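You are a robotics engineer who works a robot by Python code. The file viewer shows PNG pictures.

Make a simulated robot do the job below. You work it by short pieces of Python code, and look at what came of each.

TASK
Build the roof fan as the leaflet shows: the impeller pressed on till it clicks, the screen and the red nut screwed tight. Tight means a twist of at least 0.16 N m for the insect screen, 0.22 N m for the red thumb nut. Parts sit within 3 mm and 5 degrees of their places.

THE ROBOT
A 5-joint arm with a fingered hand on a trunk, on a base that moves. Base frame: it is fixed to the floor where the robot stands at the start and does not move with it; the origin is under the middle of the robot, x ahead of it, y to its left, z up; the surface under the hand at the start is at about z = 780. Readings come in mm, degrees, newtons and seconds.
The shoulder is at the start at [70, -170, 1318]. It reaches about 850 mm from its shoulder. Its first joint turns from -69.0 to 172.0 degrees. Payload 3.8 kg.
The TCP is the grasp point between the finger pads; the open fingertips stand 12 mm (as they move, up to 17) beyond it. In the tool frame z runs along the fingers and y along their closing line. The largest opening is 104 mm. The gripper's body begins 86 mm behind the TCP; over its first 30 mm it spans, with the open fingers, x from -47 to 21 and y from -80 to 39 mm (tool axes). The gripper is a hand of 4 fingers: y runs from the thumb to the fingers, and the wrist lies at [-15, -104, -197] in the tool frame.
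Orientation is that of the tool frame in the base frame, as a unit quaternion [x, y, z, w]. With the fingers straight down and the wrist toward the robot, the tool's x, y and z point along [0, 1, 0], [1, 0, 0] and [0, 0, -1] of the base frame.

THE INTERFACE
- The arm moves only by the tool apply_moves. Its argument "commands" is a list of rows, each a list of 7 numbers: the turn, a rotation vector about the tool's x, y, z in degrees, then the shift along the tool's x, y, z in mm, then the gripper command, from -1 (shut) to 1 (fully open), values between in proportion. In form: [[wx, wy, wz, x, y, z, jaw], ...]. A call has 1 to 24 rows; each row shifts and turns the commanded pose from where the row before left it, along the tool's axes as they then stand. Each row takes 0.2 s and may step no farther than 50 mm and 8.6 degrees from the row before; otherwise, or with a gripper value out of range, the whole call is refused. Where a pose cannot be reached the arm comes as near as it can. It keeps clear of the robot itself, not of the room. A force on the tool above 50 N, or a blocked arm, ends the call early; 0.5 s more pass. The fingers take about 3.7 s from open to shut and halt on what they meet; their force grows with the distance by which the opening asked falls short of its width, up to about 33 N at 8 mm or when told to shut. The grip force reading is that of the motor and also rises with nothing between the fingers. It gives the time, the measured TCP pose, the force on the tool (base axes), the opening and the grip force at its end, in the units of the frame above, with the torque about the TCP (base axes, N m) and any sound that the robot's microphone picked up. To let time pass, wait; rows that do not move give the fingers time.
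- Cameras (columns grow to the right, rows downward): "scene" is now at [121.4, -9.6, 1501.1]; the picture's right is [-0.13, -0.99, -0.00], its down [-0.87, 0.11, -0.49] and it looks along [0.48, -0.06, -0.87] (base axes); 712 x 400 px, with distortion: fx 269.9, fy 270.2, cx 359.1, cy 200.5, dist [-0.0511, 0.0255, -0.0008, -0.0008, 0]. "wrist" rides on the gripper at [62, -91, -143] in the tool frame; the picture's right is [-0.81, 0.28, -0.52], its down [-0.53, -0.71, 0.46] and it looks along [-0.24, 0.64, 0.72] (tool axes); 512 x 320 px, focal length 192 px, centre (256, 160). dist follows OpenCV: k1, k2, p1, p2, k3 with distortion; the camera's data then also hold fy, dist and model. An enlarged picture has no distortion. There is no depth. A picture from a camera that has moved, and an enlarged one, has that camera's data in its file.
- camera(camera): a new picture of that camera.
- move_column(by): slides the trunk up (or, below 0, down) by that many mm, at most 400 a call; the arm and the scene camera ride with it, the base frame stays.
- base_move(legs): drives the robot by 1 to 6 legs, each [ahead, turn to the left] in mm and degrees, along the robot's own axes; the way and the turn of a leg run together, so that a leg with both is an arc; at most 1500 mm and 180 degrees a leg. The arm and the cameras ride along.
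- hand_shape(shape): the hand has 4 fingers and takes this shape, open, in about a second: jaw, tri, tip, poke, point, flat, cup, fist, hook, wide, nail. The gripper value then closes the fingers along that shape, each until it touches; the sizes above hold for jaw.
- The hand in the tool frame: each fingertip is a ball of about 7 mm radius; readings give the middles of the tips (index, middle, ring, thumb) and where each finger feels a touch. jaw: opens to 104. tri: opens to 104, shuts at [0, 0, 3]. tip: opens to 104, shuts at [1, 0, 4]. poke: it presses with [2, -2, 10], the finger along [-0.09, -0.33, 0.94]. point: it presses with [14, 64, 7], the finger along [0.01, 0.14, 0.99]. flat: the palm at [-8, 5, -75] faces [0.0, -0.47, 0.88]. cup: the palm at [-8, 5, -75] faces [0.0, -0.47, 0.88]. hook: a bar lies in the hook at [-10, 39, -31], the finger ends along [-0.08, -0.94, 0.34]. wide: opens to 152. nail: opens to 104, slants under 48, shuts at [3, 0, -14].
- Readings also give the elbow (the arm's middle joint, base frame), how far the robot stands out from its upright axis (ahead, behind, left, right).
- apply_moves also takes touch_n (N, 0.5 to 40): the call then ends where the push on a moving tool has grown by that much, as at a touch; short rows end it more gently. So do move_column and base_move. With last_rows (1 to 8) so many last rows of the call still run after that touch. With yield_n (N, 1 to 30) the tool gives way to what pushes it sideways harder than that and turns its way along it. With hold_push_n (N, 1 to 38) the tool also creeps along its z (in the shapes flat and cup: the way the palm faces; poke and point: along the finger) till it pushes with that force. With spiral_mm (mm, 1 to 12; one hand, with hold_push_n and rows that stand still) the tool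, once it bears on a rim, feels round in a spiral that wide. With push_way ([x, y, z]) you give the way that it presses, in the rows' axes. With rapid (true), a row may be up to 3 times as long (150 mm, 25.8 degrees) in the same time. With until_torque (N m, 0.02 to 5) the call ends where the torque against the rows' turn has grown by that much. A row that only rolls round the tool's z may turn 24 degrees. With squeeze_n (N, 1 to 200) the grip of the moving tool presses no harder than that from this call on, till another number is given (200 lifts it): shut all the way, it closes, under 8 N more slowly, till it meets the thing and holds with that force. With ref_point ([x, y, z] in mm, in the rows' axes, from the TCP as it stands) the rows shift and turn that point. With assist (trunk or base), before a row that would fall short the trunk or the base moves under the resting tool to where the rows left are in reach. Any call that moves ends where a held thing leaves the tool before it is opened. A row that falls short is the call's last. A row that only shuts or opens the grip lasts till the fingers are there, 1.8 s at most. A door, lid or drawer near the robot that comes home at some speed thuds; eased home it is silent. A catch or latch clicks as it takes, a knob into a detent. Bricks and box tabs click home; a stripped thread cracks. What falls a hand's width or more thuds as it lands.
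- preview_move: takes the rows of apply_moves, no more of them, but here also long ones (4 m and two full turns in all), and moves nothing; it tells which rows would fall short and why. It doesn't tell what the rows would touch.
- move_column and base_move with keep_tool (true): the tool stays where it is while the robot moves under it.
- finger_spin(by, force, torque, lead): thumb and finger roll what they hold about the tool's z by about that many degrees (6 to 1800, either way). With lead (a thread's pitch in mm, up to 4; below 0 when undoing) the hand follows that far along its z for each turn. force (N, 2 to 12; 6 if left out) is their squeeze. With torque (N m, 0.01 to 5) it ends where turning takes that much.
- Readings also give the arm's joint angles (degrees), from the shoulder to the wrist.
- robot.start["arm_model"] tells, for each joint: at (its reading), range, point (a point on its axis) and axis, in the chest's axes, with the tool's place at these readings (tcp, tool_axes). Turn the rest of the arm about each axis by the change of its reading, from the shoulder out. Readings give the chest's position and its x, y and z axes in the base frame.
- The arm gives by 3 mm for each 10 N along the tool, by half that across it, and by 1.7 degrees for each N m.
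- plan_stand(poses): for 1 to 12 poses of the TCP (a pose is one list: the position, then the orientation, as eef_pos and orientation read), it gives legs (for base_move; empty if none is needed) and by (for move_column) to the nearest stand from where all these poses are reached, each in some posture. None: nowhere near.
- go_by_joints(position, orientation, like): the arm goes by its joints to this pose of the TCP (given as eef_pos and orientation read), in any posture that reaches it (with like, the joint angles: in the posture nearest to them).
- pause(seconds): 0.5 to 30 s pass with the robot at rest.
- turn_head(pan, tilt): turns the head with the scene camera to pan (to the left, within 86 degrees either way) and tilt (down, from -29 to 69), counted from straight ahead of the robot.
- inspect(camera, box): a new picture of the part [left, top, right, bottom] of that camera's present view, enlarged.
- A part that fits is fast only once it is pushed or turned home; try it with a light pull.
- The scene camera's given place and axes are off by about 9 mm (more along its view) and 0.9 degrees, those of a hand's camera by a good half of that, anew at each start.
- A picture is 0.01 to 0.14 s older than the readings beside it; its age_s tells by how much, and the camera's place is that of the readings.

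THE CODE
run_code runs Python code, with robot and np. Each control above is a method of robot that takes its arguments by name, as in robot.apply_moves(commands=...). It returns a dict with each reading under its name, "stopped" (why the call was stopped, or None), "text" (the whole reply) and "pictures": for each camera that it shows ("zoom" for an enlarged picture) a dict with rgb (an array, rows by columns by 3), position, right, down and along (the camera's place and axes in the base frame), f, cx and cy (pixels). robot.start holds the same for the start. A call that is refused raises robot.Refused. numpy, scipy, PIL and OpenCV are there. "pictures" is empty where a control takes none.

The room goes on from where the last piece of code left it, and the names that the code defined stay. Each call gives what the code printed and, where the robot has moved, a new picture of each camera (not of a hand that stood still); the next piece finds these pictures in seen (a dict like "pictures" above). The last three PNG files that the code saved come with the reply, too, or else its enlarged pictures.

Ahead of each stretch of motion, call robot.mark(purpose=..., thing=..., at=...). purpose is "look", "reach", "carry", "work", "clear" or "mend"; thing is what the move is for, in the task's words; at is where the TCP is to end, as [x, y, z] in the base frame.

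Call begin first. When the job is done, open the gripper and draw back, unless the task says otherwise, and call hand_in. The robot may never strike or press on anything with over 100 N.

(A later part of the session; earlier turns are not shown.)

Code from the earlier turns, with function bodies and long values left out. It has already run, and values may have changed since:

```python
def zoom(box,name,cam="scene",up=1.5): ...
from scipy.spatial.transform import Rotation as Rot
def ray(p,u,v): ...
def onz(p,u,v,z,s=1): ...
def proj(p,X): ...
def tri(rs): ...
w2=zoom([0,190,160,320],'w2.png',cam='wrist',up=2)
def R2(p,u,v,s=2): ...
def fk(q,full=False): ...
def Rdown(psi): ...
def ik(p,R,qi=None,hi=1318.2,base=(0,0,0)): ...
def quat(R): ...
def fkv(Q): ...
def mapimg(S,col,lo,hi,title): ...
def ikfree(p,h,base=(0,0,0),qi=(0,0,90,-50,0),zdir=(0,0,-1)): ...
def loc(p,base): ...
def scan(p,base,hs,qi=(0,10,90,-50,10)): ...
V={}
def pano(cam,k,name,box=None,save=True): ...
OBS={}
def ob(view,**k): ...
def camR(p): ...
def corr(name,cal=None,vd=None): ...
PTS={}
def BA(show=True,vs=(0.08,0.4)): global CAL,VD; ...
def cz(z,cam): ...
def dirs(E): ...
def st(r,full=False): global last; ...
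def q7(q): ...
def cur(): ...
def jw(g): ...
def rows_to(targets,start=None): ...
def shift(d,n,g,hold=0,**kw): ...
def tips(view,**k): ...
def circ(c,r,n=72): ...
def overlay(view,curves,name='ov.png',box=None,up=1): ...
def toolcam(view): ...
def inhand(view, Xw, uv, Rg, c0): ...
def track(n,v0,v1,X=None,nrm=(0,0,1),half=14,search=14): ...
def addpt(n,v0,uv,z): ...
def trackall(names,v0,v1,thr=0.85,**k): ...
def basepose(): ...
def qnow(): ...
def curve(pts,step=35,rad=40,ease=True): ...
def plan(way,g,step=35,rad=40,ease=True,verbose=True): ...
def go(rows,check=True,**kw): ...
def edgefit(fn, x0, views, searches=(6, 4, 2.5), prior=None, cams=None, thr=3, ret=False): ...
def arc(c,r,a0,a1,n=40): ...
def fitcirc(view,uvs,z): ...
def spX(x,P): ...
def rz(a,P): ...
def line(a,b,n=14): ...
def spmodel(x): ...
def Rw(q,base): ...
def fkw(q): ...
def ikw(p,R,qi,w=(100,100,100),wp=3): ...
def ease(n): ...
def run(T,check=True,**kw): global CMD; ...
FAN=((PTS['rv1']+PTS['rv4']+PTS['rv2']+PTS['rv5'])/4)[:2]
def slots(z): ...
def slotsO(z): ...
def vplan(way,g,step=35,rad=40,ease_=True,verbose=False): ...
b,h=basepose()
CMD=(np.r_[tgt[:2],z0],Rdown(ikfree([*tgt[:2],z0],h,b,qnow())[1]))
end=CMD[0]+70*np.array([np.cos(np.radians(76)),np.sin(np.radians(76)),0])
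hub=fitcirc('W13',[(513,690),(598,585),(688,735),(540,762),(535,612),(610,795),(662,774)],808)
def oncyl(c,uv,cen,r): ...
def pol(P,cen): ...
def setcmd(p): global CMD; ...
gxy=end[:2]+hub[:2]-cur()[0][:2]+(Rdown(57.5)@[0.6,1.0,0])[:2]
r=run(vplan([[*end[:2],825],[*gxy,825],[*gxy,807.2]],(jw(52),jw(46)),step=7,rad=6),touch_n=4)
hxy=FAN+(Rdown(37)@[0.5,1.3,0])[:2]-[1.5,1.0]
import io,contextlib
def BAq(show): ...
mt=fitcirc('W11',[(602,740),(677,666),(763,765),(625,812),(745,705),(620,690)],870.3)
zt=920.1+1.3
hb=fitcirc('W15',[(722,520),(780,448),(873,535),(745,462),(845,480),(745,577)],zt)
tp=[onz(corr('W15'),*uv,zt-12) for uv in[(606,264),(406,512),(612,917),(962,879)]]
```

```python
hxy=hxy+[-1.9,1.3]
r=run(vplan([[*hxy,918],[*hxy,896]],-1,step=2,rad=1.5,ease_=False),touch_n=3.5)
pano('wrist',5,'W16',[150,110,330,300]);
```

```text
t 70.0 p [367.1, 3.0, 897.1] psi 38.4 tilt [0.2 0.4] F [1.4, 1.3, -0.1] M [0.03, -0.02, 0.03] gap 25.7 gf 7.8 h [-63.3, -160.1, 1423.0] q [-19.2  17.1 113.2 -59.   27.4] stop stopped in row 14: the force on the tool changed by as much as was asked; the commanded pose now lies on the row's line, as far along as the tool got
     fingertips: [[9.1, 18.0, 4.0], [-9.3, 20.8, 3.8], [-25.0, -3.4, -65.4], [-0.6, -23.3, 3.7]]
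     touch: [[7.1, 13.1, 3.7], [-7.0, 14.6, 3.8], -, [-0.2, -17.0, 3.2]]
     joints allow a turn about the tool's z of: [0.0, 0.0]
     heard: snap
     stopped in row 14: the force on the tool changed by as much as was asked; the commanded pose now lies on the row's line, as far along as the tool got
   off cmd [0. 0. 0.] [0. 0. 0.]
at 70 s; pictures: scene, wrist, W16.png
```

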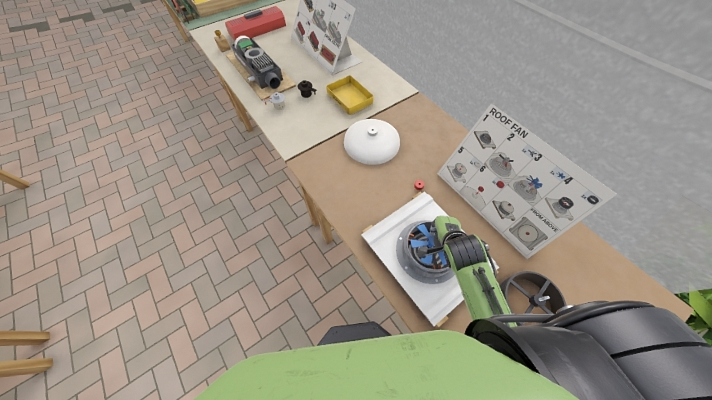

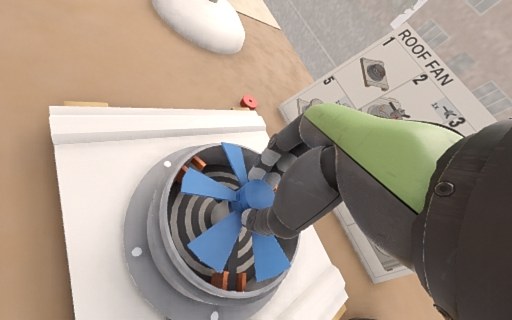

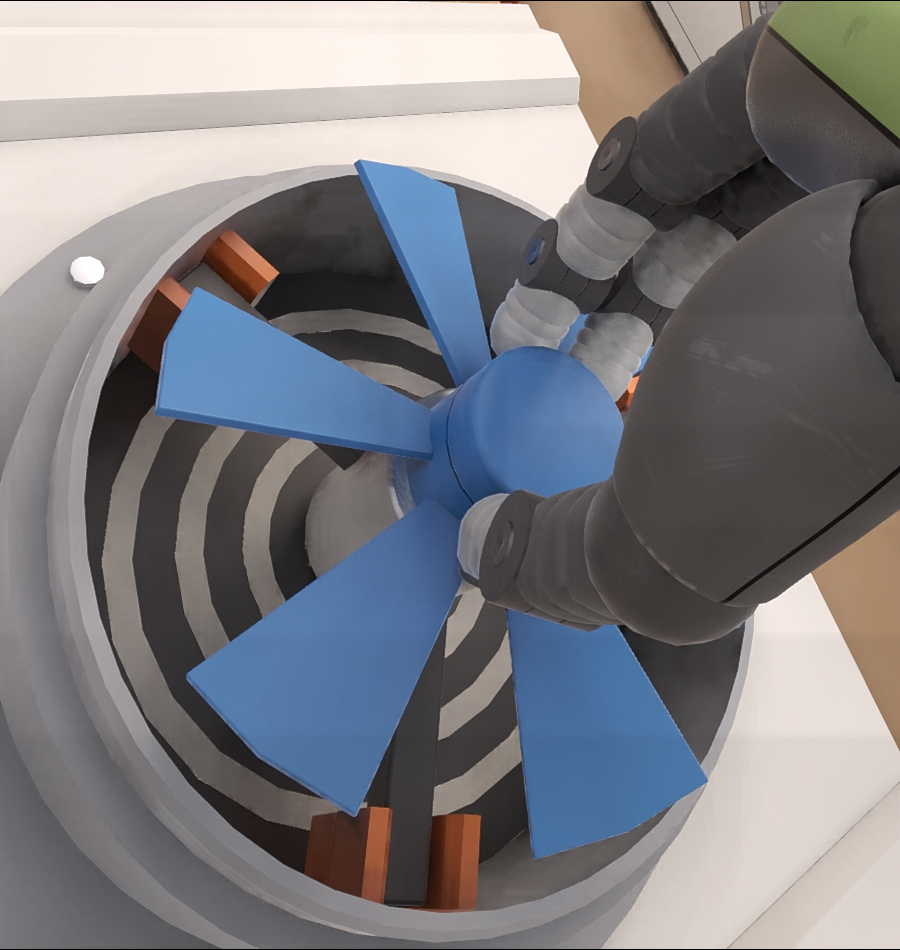

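```python
setcmd([*hxy,897.6])
robot.mark(purpose='work',thing='impeller',at=[*hxy,897])
def at(z,g=-1): return (np.r_[CMD[0][:2],z],CMD[1],g)
run([at(896.3),at(895.3),at(895.3),at(895.3)])
run([at(897.5),at(899.2),at(900.6),at(900.6),at(900.6),at(900.6)])
pano('wrist',5,'W17',[150,110,330,300]);
```

```text
t 70.9 p [367.0, 3.3, 896.6] psi 38.4 tilt [0.2 0.4] F [1.9, -1.3, 2.4] M [0.03, 0.02, -0.02] gap 25.7 gf 8.1 h [-63.5, -160.6, 1423.1] q [-19.1  17.  113.  -58.9  27.3] stop None
     mean force: [1.25, -0.91, 2.71]
     fingertips: [[9.1, 18.0, 4.0], [-8.6, 18.5, 4.6], [-25.0, -3.4, -65.4], [-0.6, -23.3, 3.7]]
     touch: [[7.3, 14.1, 2.8], [-6.5, 15.1, 4.0], -, [0.1, -17.7, 2.6]]
     joints allow a turn about the tool's z of: [0.0, 0.0]
   off cmd [1.3 1.1 1.3] [ 0.4 -0.2 -0. ]
t 72.2 p [366.3, 3.4, 899.2] psi 38.3 tilt [0.3 0.3] F [0.6, -0.4, -1.4] M [0.04, -0.03, 0.01] gap 25.7 gf 7.8 h [-63.1, -160.0, 1423.1] q [-19.3  17.2 113.7 -59.5  27.6] stop None
     mean force: [0.65, 0.14, -2.37]
     fingertips: [[9.1, 18.0, 4.0], [-8.6, 18.5, 4.6], [-25.0, -3.4, -65.4], [-0.6, -23.3, 3.7]]
     touch: [[7.1, 13.8, 4.0], [-7.4, 14.5, 4.1], -, [0.0, -17.4, 3.7]]
     joints allow a turn about the tool's z of: [0.0, 0.0]
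   off cmd [ 0.6  1.2 -1.4] [ 0.3 -0.3 -0.1]
at 72 s; pictures: scene, wrist, W17.png
```

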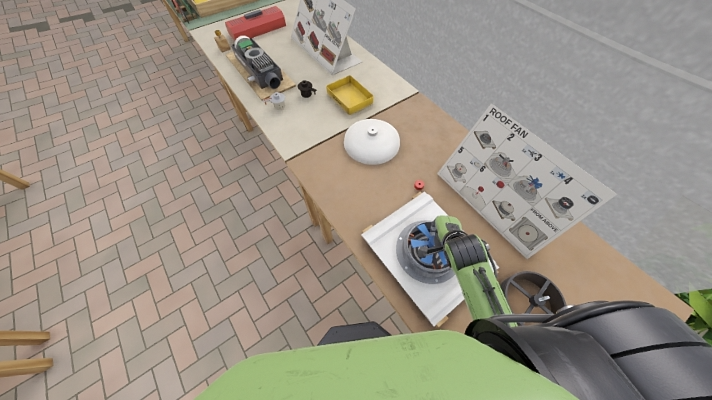

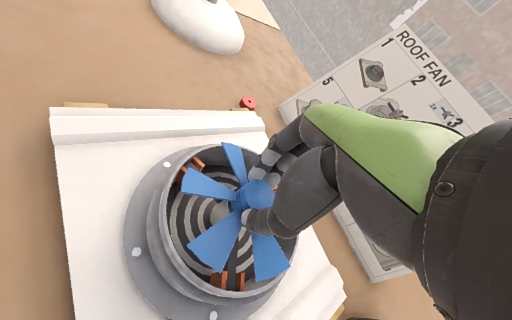

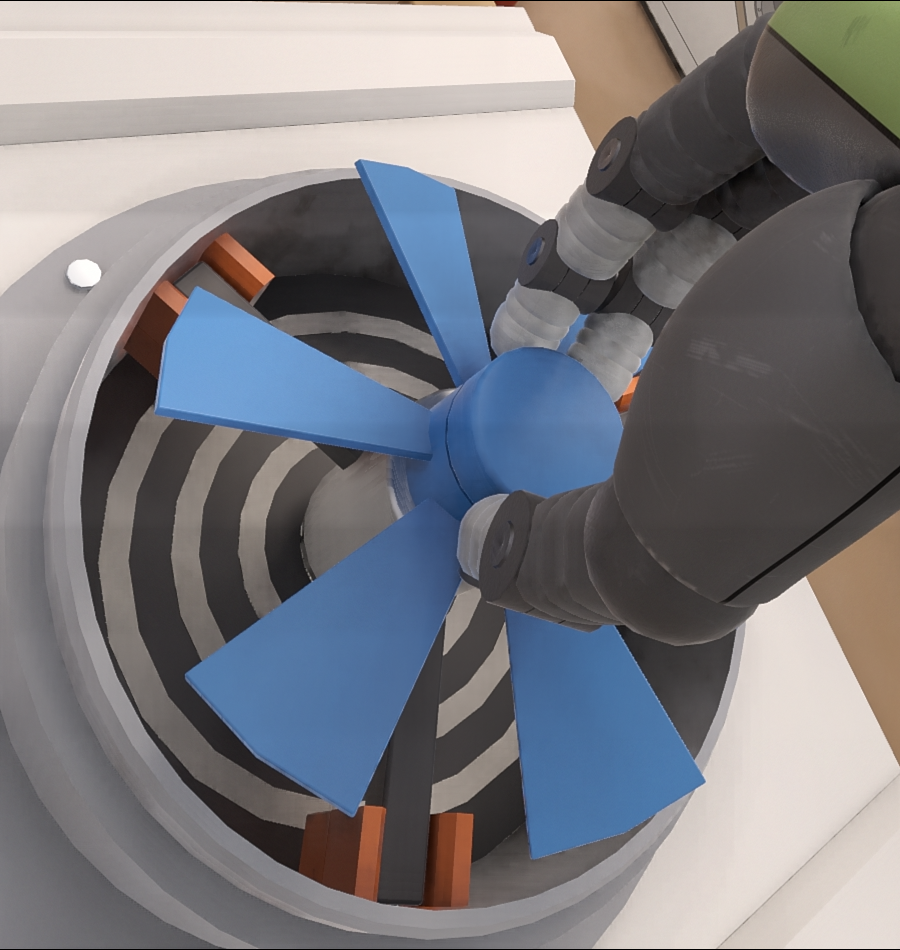

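```python
robot.mark(purpose='clear',thing='impeller',at=[*hxy,935])
run([at(898.5),at(896.8),at(896.8,jw(54))]+[(np.r_[hxy,z],Rdown(ikfree([*hxy,z],h,b,qnow())[1]),jw(54)) for z in(903,916,929,935)])
pano('wrist',5,'W18',[100,90,330,320]);
robot.mark(purpose='reach',thing='insect screen',at=[467,-304,856])
st(robot.base_move(legs=[[0,-23.5]]));CMD=cur();b,h=basepose()
pano('wrist',5,'W19',[60,60,330,320]);pano('scene',5,'S19',[290,170,560,330]);
```

```text
t 74.9 p [366.1, 3.6, 934.6] psi 36.8 tilt [0.3 0.3] F [0.0, 1.2, 0.8] M [-0.01, -0.01, -0.03] gap 53.8 gf 0.1 h [-63.5, -160.1, 1423.1] q [-18.9  18.6 120.6 -67.2  29.8] stop None
     fingertips: [[9.3, 34.3, 4.5], [-8.5, 33.6, 3.3], [-25.0, -7.2, -54.9], [0.0, -35.3, 3.2]]
     joints allow a turn about the tool's z of: [0.0, 0.0]
   off cmd [ 0.4  1.4 -0.4] [ 0.3 -0.3  0.4]
t 76.7 p [396.8, -182.6, 934.8] psi 12.8 tilt [0.3 0.2] F [-0.3, -0.1, 0.1] M [0.02, -0.02, -0.01] gap 53.8 gf 0.1 h [-63.3, -159.8, 1423.1] q [-18.8  18.7 120.6 -67.4  30.2] stop None
     fingertips: [[9.3, 34.3, 4.5], [-8.5, 33.6, 3.3], [-25.0, -7.2, -54.9], [0.0, -35.3, 3.2]]
at 77 s; pictures: scene, wrist, W18.png, W19.png, S19.png
```

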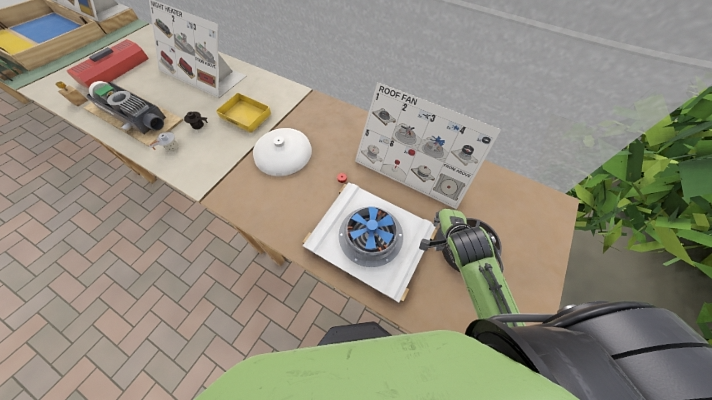

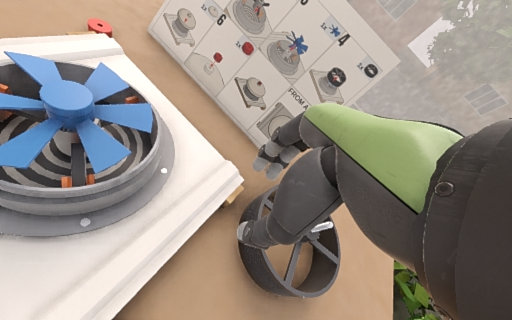

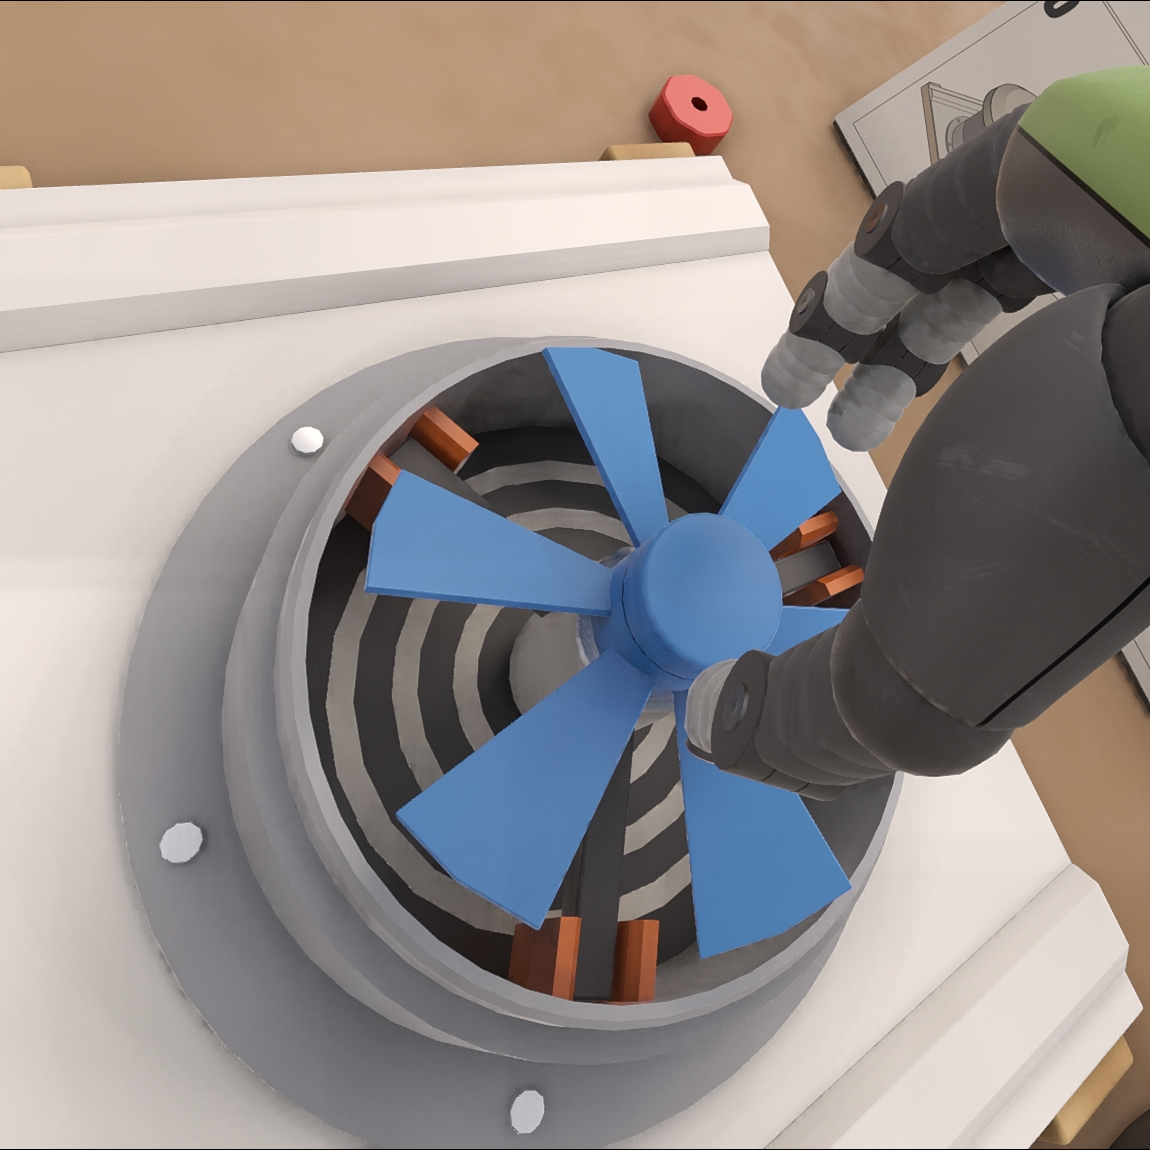

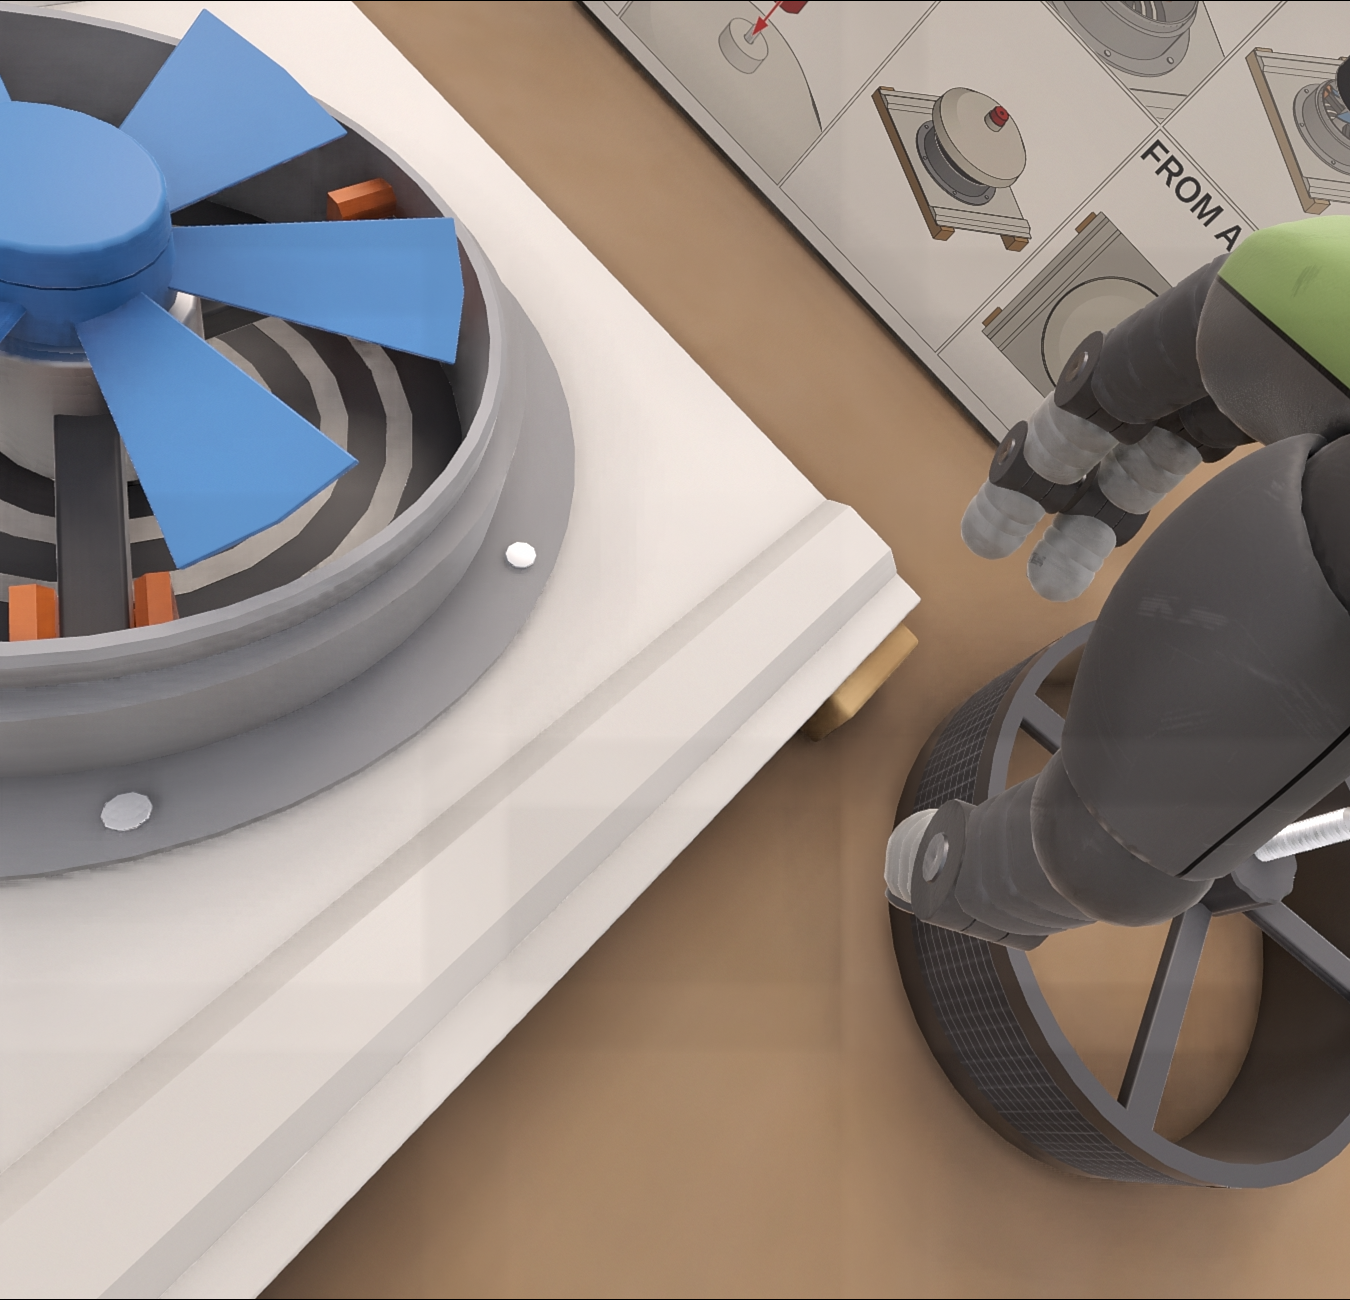

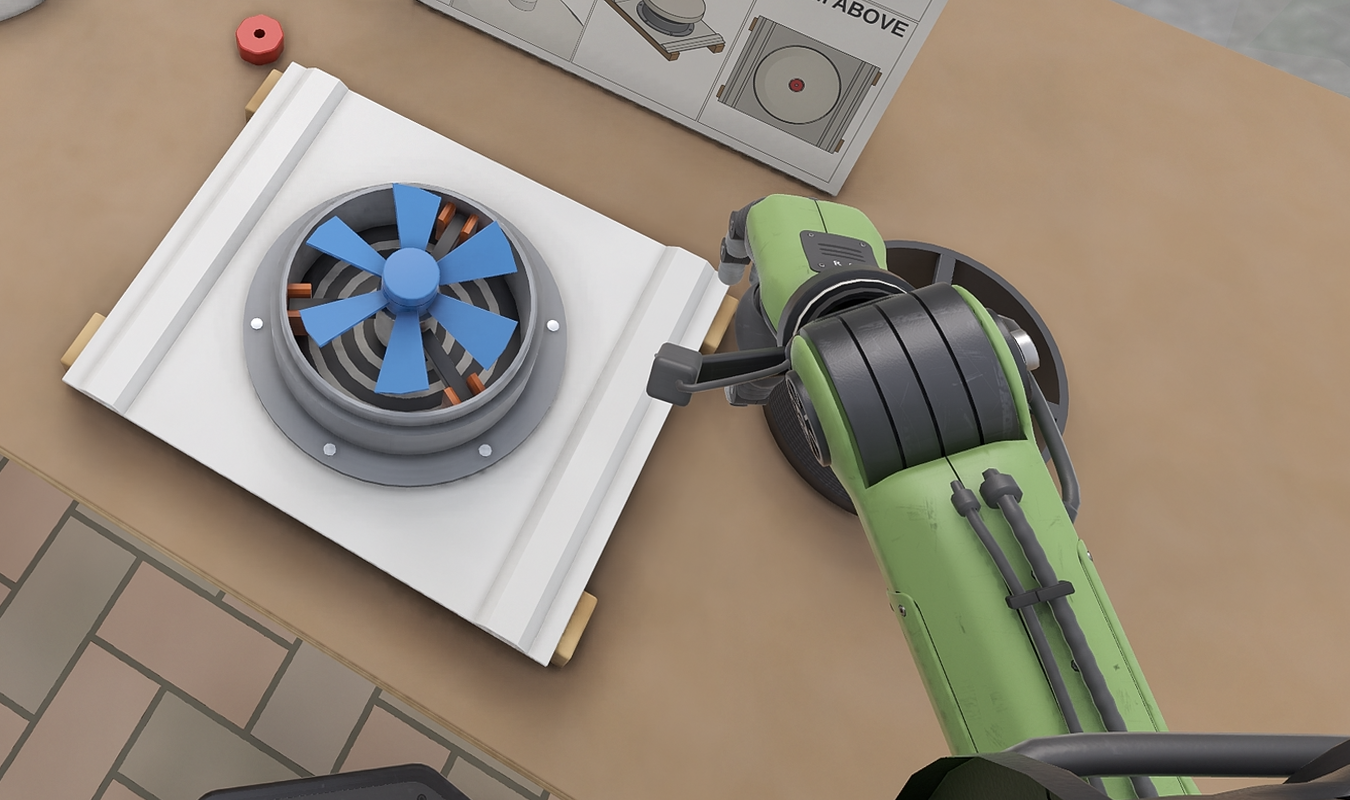

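```python
ob('W19',rv1=(126,811),rv6=(521,554),shBR=(920,599),leafX=(1160,125));ob('S19',rv6=(553,325))
trackall(['rv3','rv2','rv1','shBL','leafBL','nut'],'W15','W18');trackall(['rv3','rv2','rv1','shBL','shFL','shFR','leafBR','nut'],'S0','S19');ob('W18',shBR=(1142,1006))
BAq(['rv1','rv2','rv3','rv6','stud'])
SC=PTS['stud'][:2].copy()
print('hub top',tri([ray(corr('W0'),153,806),ray(corr('S4'),1185,969),ray(corr('S0'),1545,629)]))
for z in(860,862,864): print(z,fitcirc(cz(w2,'wrist'),np.array([(134,430),(288,309),(345,370),(200,478),(165,368),(275,463)])/2,z))
sxy=SC+(Rdown(-7)@[0.5,1.2,0])[:2]
run(vplan([[*sxy,932],[*sxy,872]],jw(54),step=22,rad=22))
pano('wrist',5,'W20',[120,90,340,320]);
```

```text
W15 -> W18 6 ['rv3', 'rv2', 'rv1', 'shBL', 'leafBL', 'nut']
S0 -> S19 7 ['rv3', 'rv2', 'rv1', 'shBL', 'shFL', 'shFR', 'nut']
scene [  1.     0.26  -0.46  -7.46  -7.69 -14.57   0.06] sd [0.09 0.08 0.07 1.07 1.24 1.78 0.22]
wrist [-0.07  0.3   0.38 -1.15  0.58 -2.16  0.1 ] sd [0.08 0.08 0.07 0.64 0.49 0.85 0.21]
S19 8 med 0.37 [ 0.    0.01  0.    0.02 -0.03  0.04] []
W18 7 med 0.64 [-0.05 -0.04 -0.05  0.19  0.62  0.89] []
W19 4 med 0.54 [-0.01 -0.07  0.05 -0.58 -0.35  0.52] []
  stud [ 466.5 -303.5  899. ] [0.5 0.5 1.1]
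  rv1 [312.6 -76.1 819.2] [0.4 0.4 1.2]
  rv2 [273.8  10.6 818.7] [0.4 0.4 1.4]
  rv3 [329.3  87.7 819.3] [0.4 0.5 1. ]
  rv6 [407.8 -85.8 818.4] [1.8 0.8 4. ]
hub top (array([ 467.41, -304.46,  863.75]), [0.15, 0.48, 0.6])
860 [ 466.79 -303.91   15.71]
862 [ 466.85 -304.33   15.61]
864 [ 466.92 -304.75   15.51]
t 79.2 p [468.2, -302.8, 870.9] psi -9.7 tilt [ 0.1 -0.1] F [-1.1, 0.6, -0.2] M [-0.05, -0.02, -0.04] gap 53.8 gf 0.0 h [-63.5, -160.4, 1423.1] q [-16.8  32.   98.9 -57.4  57.5] stop None
     fingertips: [[9.3, 34.3, 4.5], [-8.5, 33.6, 3.3], [-25.0, -7.2, -54.9], [0.0, -35.3, 3.2]]
     joints allow a turn about the tool's z of: [0.0, 0.0]
   off cmd [ 0.5  0.4 -1.1] [-0.1 -0.1  0.1]
at 79 s; pictures: scene, wrist, W20.png
```

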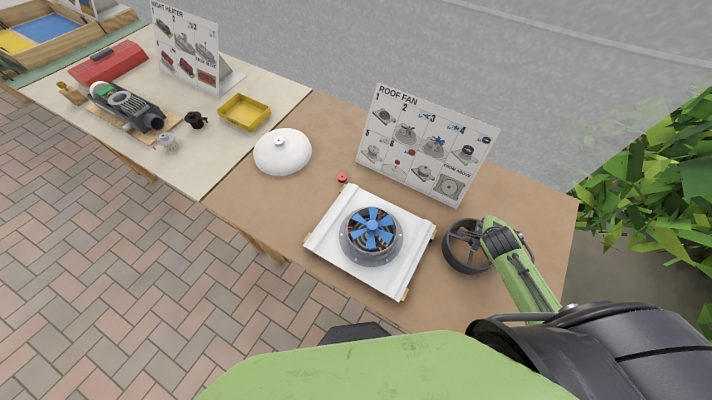

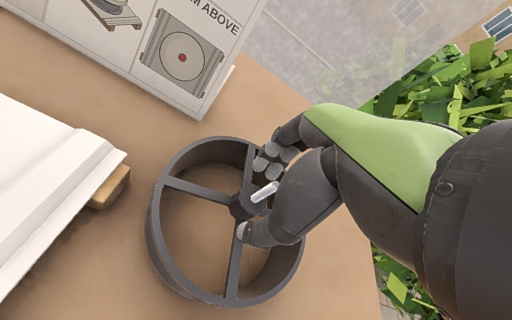

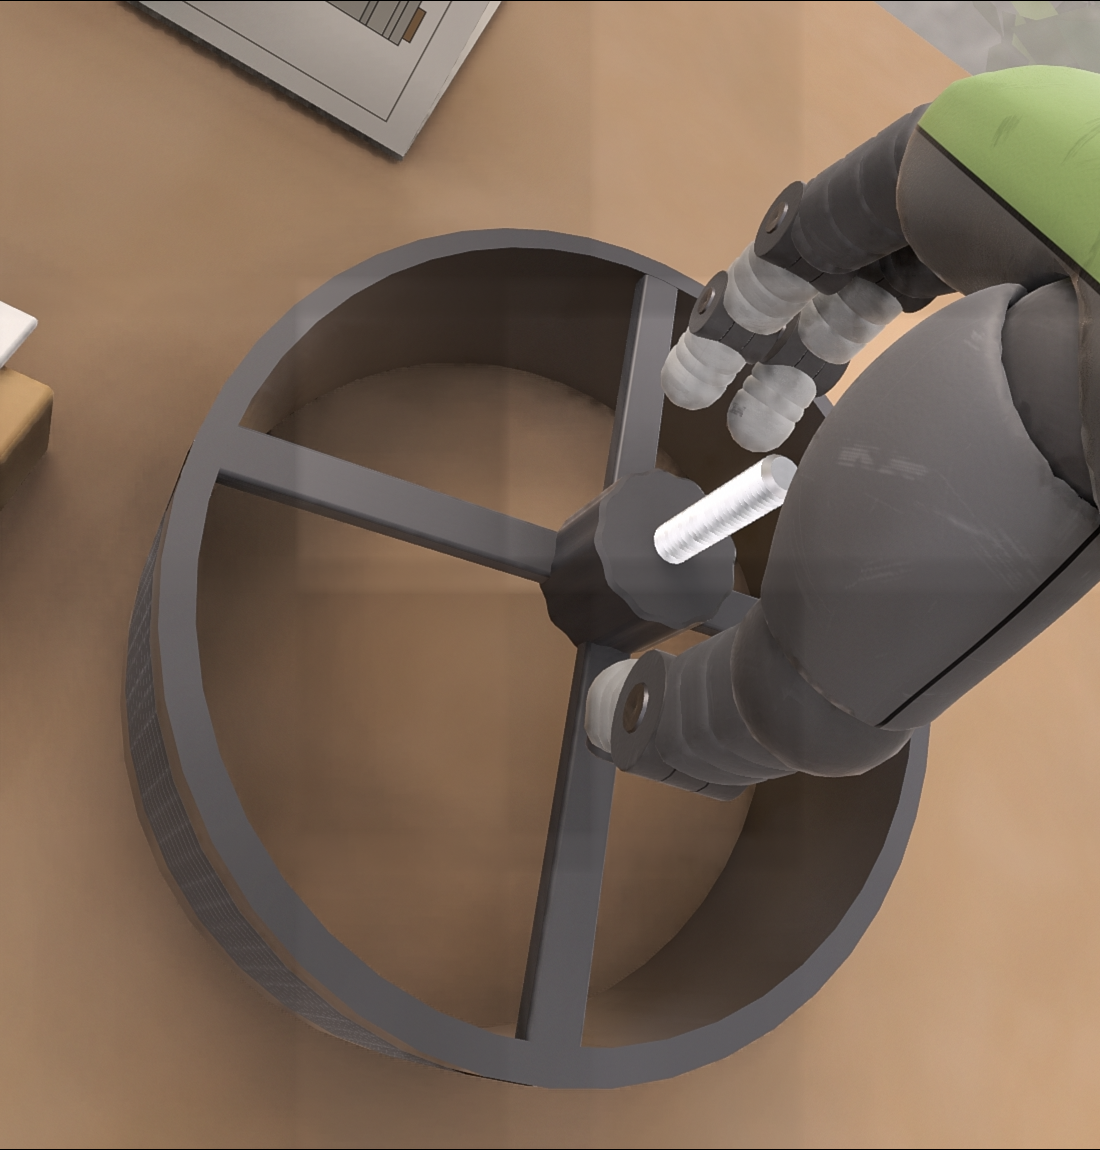

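```python
ob('W20',leafBR=(401,157),leafBRi=(387,121),shBR=(38,322),stud=(786,474),spkA=(662,281))
BAq(['stud','spkA','spkB'])
for z in(843,844,845): print(z,'in',fitcirc('W20',[(520,247),(197,590),(580,1047),(330,312),(300,875),(800,945),(908,750)],z),'out',fitcirc('W20',[(505,228),(158,610),(580,1088),(929,740),(298,312)],z))
for z in(862,864): print(z,fitcirc('W20',[(594,540),(658,469),(735,552),(686,628),(607,487),(608,578)],z))
print('bottom in',fitcirc('W20',[(300,397),(445,363),(600,403),(600,990),(745,820)],780))
for z in(864,865,866):
    print(z,'neck in',fitcirc('W11',[(590,463),(310,760),(640,1166),(400,1030),(900,985),(735,510)],z),'out',fitcirc('W11',[(590,453),(294,770),(640,1193),(940,935),(385,1040)],z),fitcirc('W19',[(488,330),(20,641),(300,580),(420,195),(100,35)],z))
```

```text
scene [  0.97   0.26  -0.46  -7.42  -8.2  -15.03   0.1 ] sd [0.09 0.08 0.07 1.06 1.23 1.75 0.22]
wrist [-0.07  0.29  0.41 -1.04  0.6  -2.24  0.11] sd [0.08 0.08 0.07 0.62 0.48 0.84 0.21]
S19 8 med 0.4 [ 0.    0.01  0.01  0.02 -0.02  0.01] []
W19 4 med 0.28 [-0.02 -0.07  0.04 -0.6  -0.28  0.52] []
W20 5 med 0.85 [ 0.05  0.09  0.09  0.59 -0.24 -0.36] [('stud', 5.8)]
  stud [ 466.6 -303.6  899.7] [0.5 0.4 1. ]
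  spkA [ 546.1 -300.9  844. ] [0.6 0.5 1.1]
  spkB [ 468.9 -384.3  844. ] [0.6 0.6 1.3]
843 in [ 468.21 -303.53   79.12] out [ 467.31 -304.1    84.81]
844 in [ 467.74 -303.06   78.66] out [ 466.84 -303.63   84.32]
845 in [ 467.27 -302.6    78.2 ] out [ 466.38 -303.17   83.82]
862 [ 467.7  -303.57   15.86]
864 [ 466.65 -302.54   15.65]
bottom in [ 467.73 -303.27   80.96]
864 neck in [366.73   1.76  73.56] out [369.13   1.14  78.23] [368.98   0.17  74.17]
865 neck in [366.15   1.73  73.18] out [368.54   1.11  77.82] [368.62  -0.49  73.83]
866 neck in [365.57   1.7   72.8 ] out [367.95   1.08  77.42] [368.26  -1.16  73.48]
at 79 s; pictures: none, as the robot has not moved
```

```python
del OBS['stud']['W20']
r=run(vplan([[*sxy,858.5]],(jw(54),jw(44)),step=4,ease_=False),touch_n=4)
assert not r['stopped']
run([(*CMD,-1)]*4,squeeze_n=10)
pano('wrist',5,'W21',[120,90,340,320],save=False);
robot.mark(purpose='carry',thing='insect screen',at=[*FAN,940])
run(vplan([[*sxy,885]],-1,step=8))
pano('wrist',5,'W22',[120,90,340,320]);
```

```text
t 80.4 p [468.7, -303.8, 858.7] psi -8.0 tilt [0. 0.] F [-0.5, 0.1, 0.0] M [-0.03, -0.01, -0.01] gap 44.1 gf 0.1 h [-63.5, -160.3, 1423.1] q [-16.5  31.1  96.2 -54.   55.3] stop None
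     fingertips: [[9.4, 29.3, 3.8], [-9.0, 29.0, 3.9], [-25.1, -7.1, -55.9], [0.0, -29.1, 3.7]]
     joints allow a turn about the tool's z of: [0.0, 0.0]
   off cmd [ 1.  -0.6  0.2] [ 0.   0.  -0.1]
t 82.7 p [469.0, -303.9, 859.0] psi -8.0 tilt [0. 0.] F [1.0, -0.3, -0.5] M [0.02, -0.01, 0.02] gap 25.1 gf 8.7 h [-63.4, -160.3, 1423.1] q [-16.5  31.1  96.2 -54.   55.4] stop None
     mean force: [-0.08, 0.11, 0.04]
     fingertips: [[8.1, 18.0, 4.2], [-9.5, 19.8, 4.5], [-24.5, -6.0, -65.7], [-0.3, -20.0, 2.3]]
     touch: [[5.9, 13.5, 4.1], [-6.4, 15.0, 4.6], -, [-0.3, -14.6, 3.3]]
     joints allow a turn about the tool's z of: [0.0, 0.0]
   off cmd [ 1.3 -0.7  0.5] [ 0.   0.  -0.1]
t 84.2 p [466.8, -302.6, 885.6] psi -11.8 tilt [0. 0.] F [-0.4, 0.1, -1.2] M [-0.02, -0.01, 0.01] gap 25.1 gf 9.8 h [-63.2, -160.3, 1423.1] q [-17.3  33.1 102.  -60.9  60. ] stop None
     fingertips: [[8.8, 18.1, 3.6], [-9.1, 18.4, 2.5], [-24.9, -4.1, -66.1], [-0.4, -20.7, 3.8]]
     touch: [[6.0, 14.3, 4.4], [-6.3, 13.9, 2.5], -, [0.0, -15.7, 3.1]]
     joints allow a turn about the tool's z of: [0.0, 0.0]
   off cmd [-0.9  0.6  0.6] [ 0.  0. -0.]
at 84 s; pictures: scene, wrist, W22.png
```

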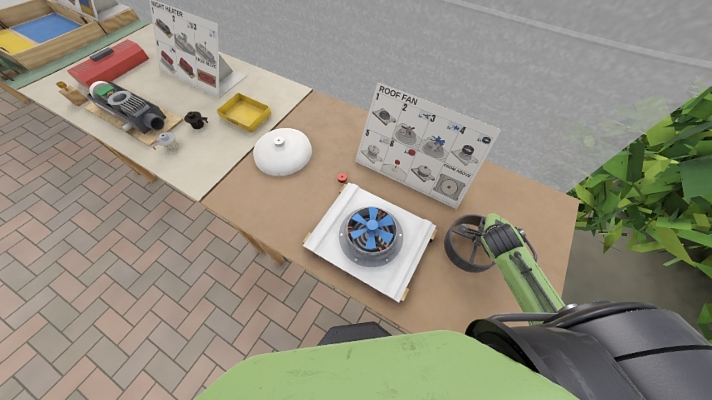

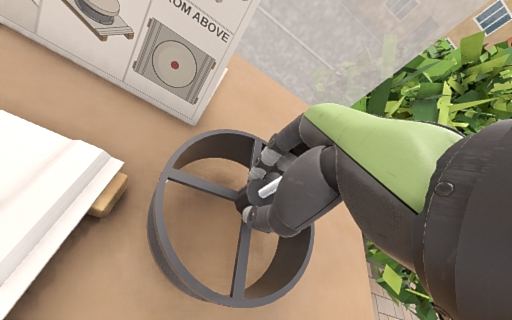

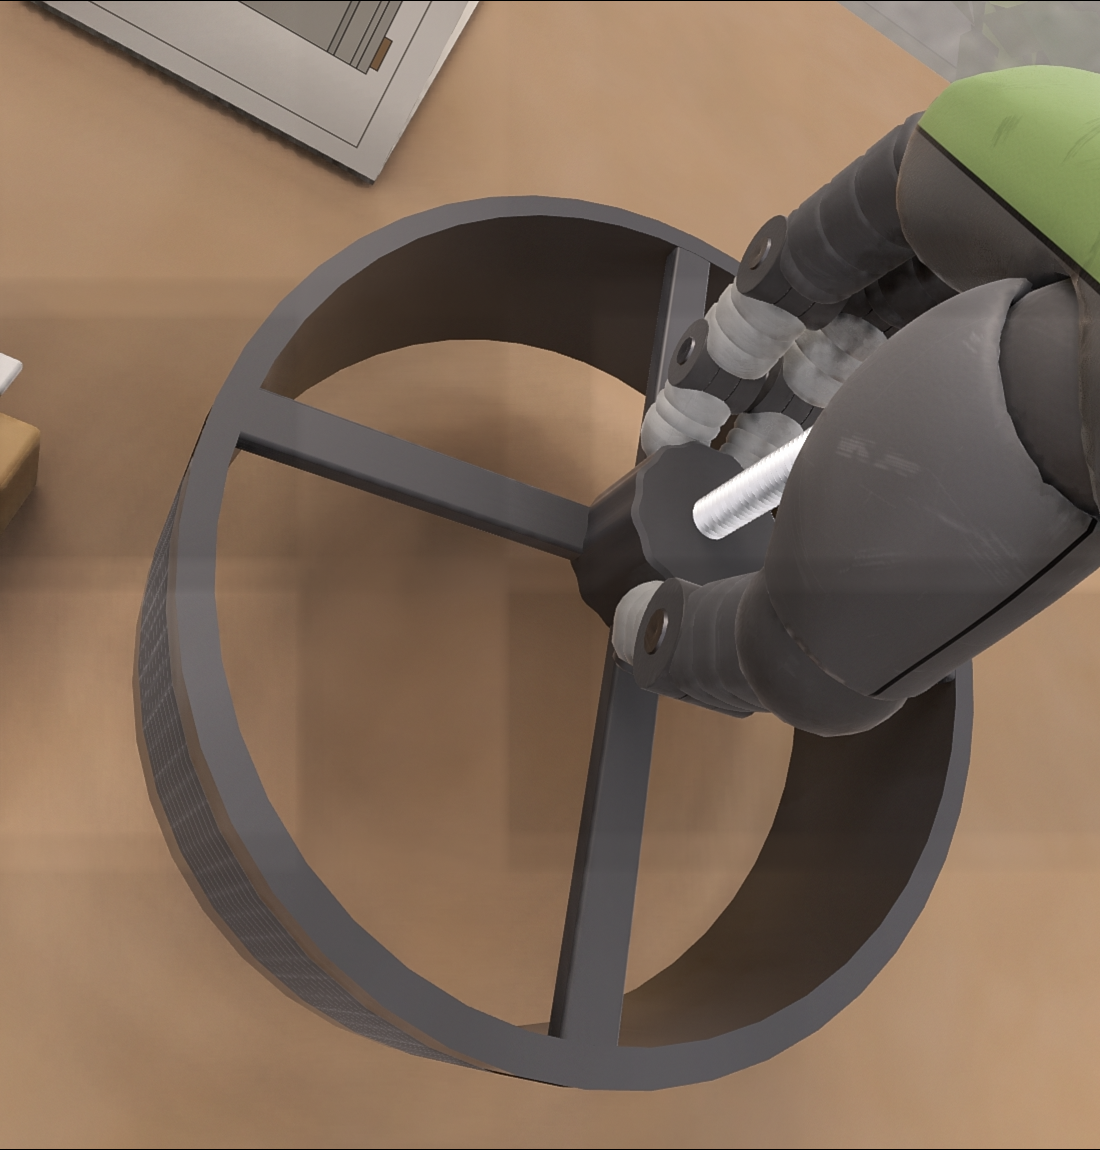

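```python
def screenpose(view,cam,x0):
    # x: centre of top ring, tilt x,y ; frame of cam. sgn: +1 if z points down
    def fn(x,v):
        R=Rot.from_rotvec(np.radians([x[3],x[4],0]))
        L=[arc([0,0,0],78.7,a0,a1,20) for a0,a1 in[(-2,72),(-92,-18),(-160,-108)]]+[arc([0,0,0],84.3,a0,a1,20) for a0,a1 in[(-2,80),(-165,-100)]]+[arc([0,0,64],x[5],a0,a1,16) for a0,a1 in[(20,85),(-165,-115)]]
        return [R.apply(P)+x[:3] for P in L]
    return edgefit(fn,x0,[view],searches=(9,5,2.5),cams={view:cam},prior=[9,9,9,9,9,2])
x21=screenpose('W21',toolcam('W21'),[-0.5,0,15,0,0,81]);x22=screenpose('W22',toolcam('W22'),x21)
fxy=FAN-(Rdown(43)@[x22[0],x22[1],0])[:2]
run(vplan([[460,-290,940],[415,-170,998],[*fxy,998],[*fxy,953]],-1,step=26,rad=30))
pano('wrist',5,'W23',[90,90,340,320]);pano('scene',6,'S23',[300,180,440,305]);
x23=screenpose('W23',toolcam('W23'),x22)
```

```text
edgefit [-0.59 -0.79 14.1  -0.38 -0.4  80.32] n 130 med 0.72
edgefit [-0.66 -0.96 14.04 -0.73 -0.54 80.46] n 130 med 0.7
Traceback (most recent call last):
  File "code55", line 11, in <module>
    run(vplan([[460,-290,940],[415,-170,998],[*fxy,998],[*fxy,953]],-1,step=26,rad=30))
    ~~~^^^^^^^^^^^^^^^^^^^^^^^^^^^^^^^^^^^^^^^^^^^^^^^^^^^^^^^^^^^^^^^^^^^^^^^^^^^^^^^^
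  File "code33", line 10, in run
    t=robot.preview_move(commands=rows)['text'];assert 'every row is in reach' in t,t
                                                       ^^^^^^^^^^^^^^^^^^^^^^^^^^^^
AssertionError: would fall short: row 16 (row 16: the arm would meet the robot's body; short by 4.0 mm and 0.0 degrees; another posture of the arm reaches the last pose; with assist the robot looks for a place from which the rows are in reach)
fingertips at the last pose, as now bent (base frame): [[374.0, 21.0, 949.0], [388.0, 9.0, 950.0], [382.0, -19.0, 1019.0], [353.0, -13.0, 950.0]]
at 84 s; pictures: scene, wrist
```

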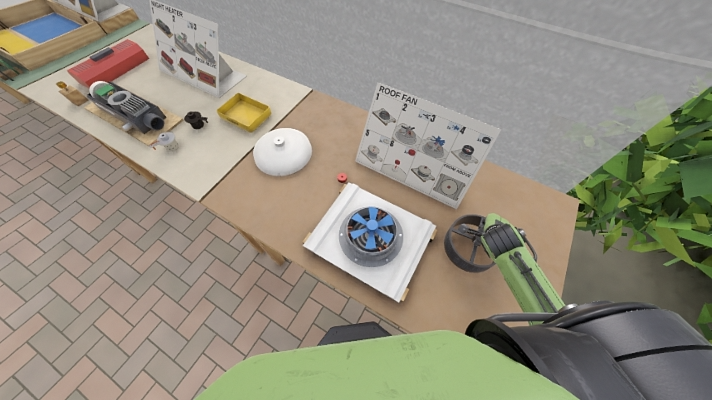

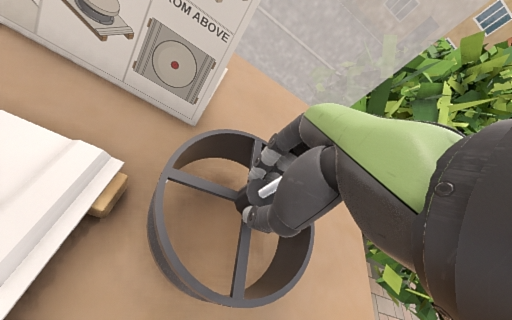

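```python
b,h=basepose();dth=40.8-b[2];print(b,dth)
mid=rz(-dth,np.r_[fxy-b[:2],0])[:2]+b[:2]
run(vplan([[460,-290,940],[420,-185,996],[*mid,996]],-1,step=26,rad=40))
st(robot.base_move(legs=[[0,float(dth)]]));b,h=basepose();setcmd(cur()[0]);print(np.degrees(Rot.from_matrix(cur()[1]@CMD[1].T).as_rotvec()));CMD=cur()
pano('wrist',5,'W23',[90,90,340,320]);
x23=screenpose('W23',toolcam('W23'),x22)
```

```text
(-63.2, -160.3, np.float64(31.439343422313428)) 9.36065657768657
t 87.5 p [389.3, -70.2, 994.1] psi 30.3 tilt [-0.3 -0.1] F [0.3, -0.4, -1.1] M [0.0, 0.06, 0.02] gap 24.3 gf 10.3 h [-63.3, -160.0, 1423.1] q [ -5.5   1.  124.3 -82.1   1.6] stop None
     fingertips: [[8.8, 18.1, 3.6], [-9.1, 18.4, 2.5], [-24.9, -4.1, -66.1], [0.1, -19.8, 3.6]]
     touch: [[6.5, 13.8, 4.6], [-5.4, 14.8, 2.9], -, [0.4, -15.0, 3.3]]
     joints allow a turn about the tool's z of: [0.0, 0.0]
   off cmd [ 0.   0.3 -1.9] [-0.1  0.3 -0.1]
t 88.7 p [367.6, 2.3, 996.3] psi 39.7 tilt [-0.2 -0.1] F [1.2, 0.3, -2.2] M [-0.01, 0.02, 0.01] gap 24.3 gf 9.8 h [-63.2, -160.5, 1423.1] q [ -5.6   1.  124.5 -82.1   1.6] stop None
     fingertips: [[8.8, 18.1, 3.6], [-9.1, 18.4, 2.5], [-24.9, -4.1, -66.1], [0.1, -19.8, 3.6]]
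     touch: [[8.0, 13.8, 4.1], [-5.4, 15.4, 3.2], -, [0.4, -15.9, 2.9]]
[-0.06  0.15 -0.18]
edgefit [-0.55 -0.66 14.29 -1.35 -0.73 80.45] n 126 med 0.5
at 89 s; pictures: scene, wrist, W23.png
```

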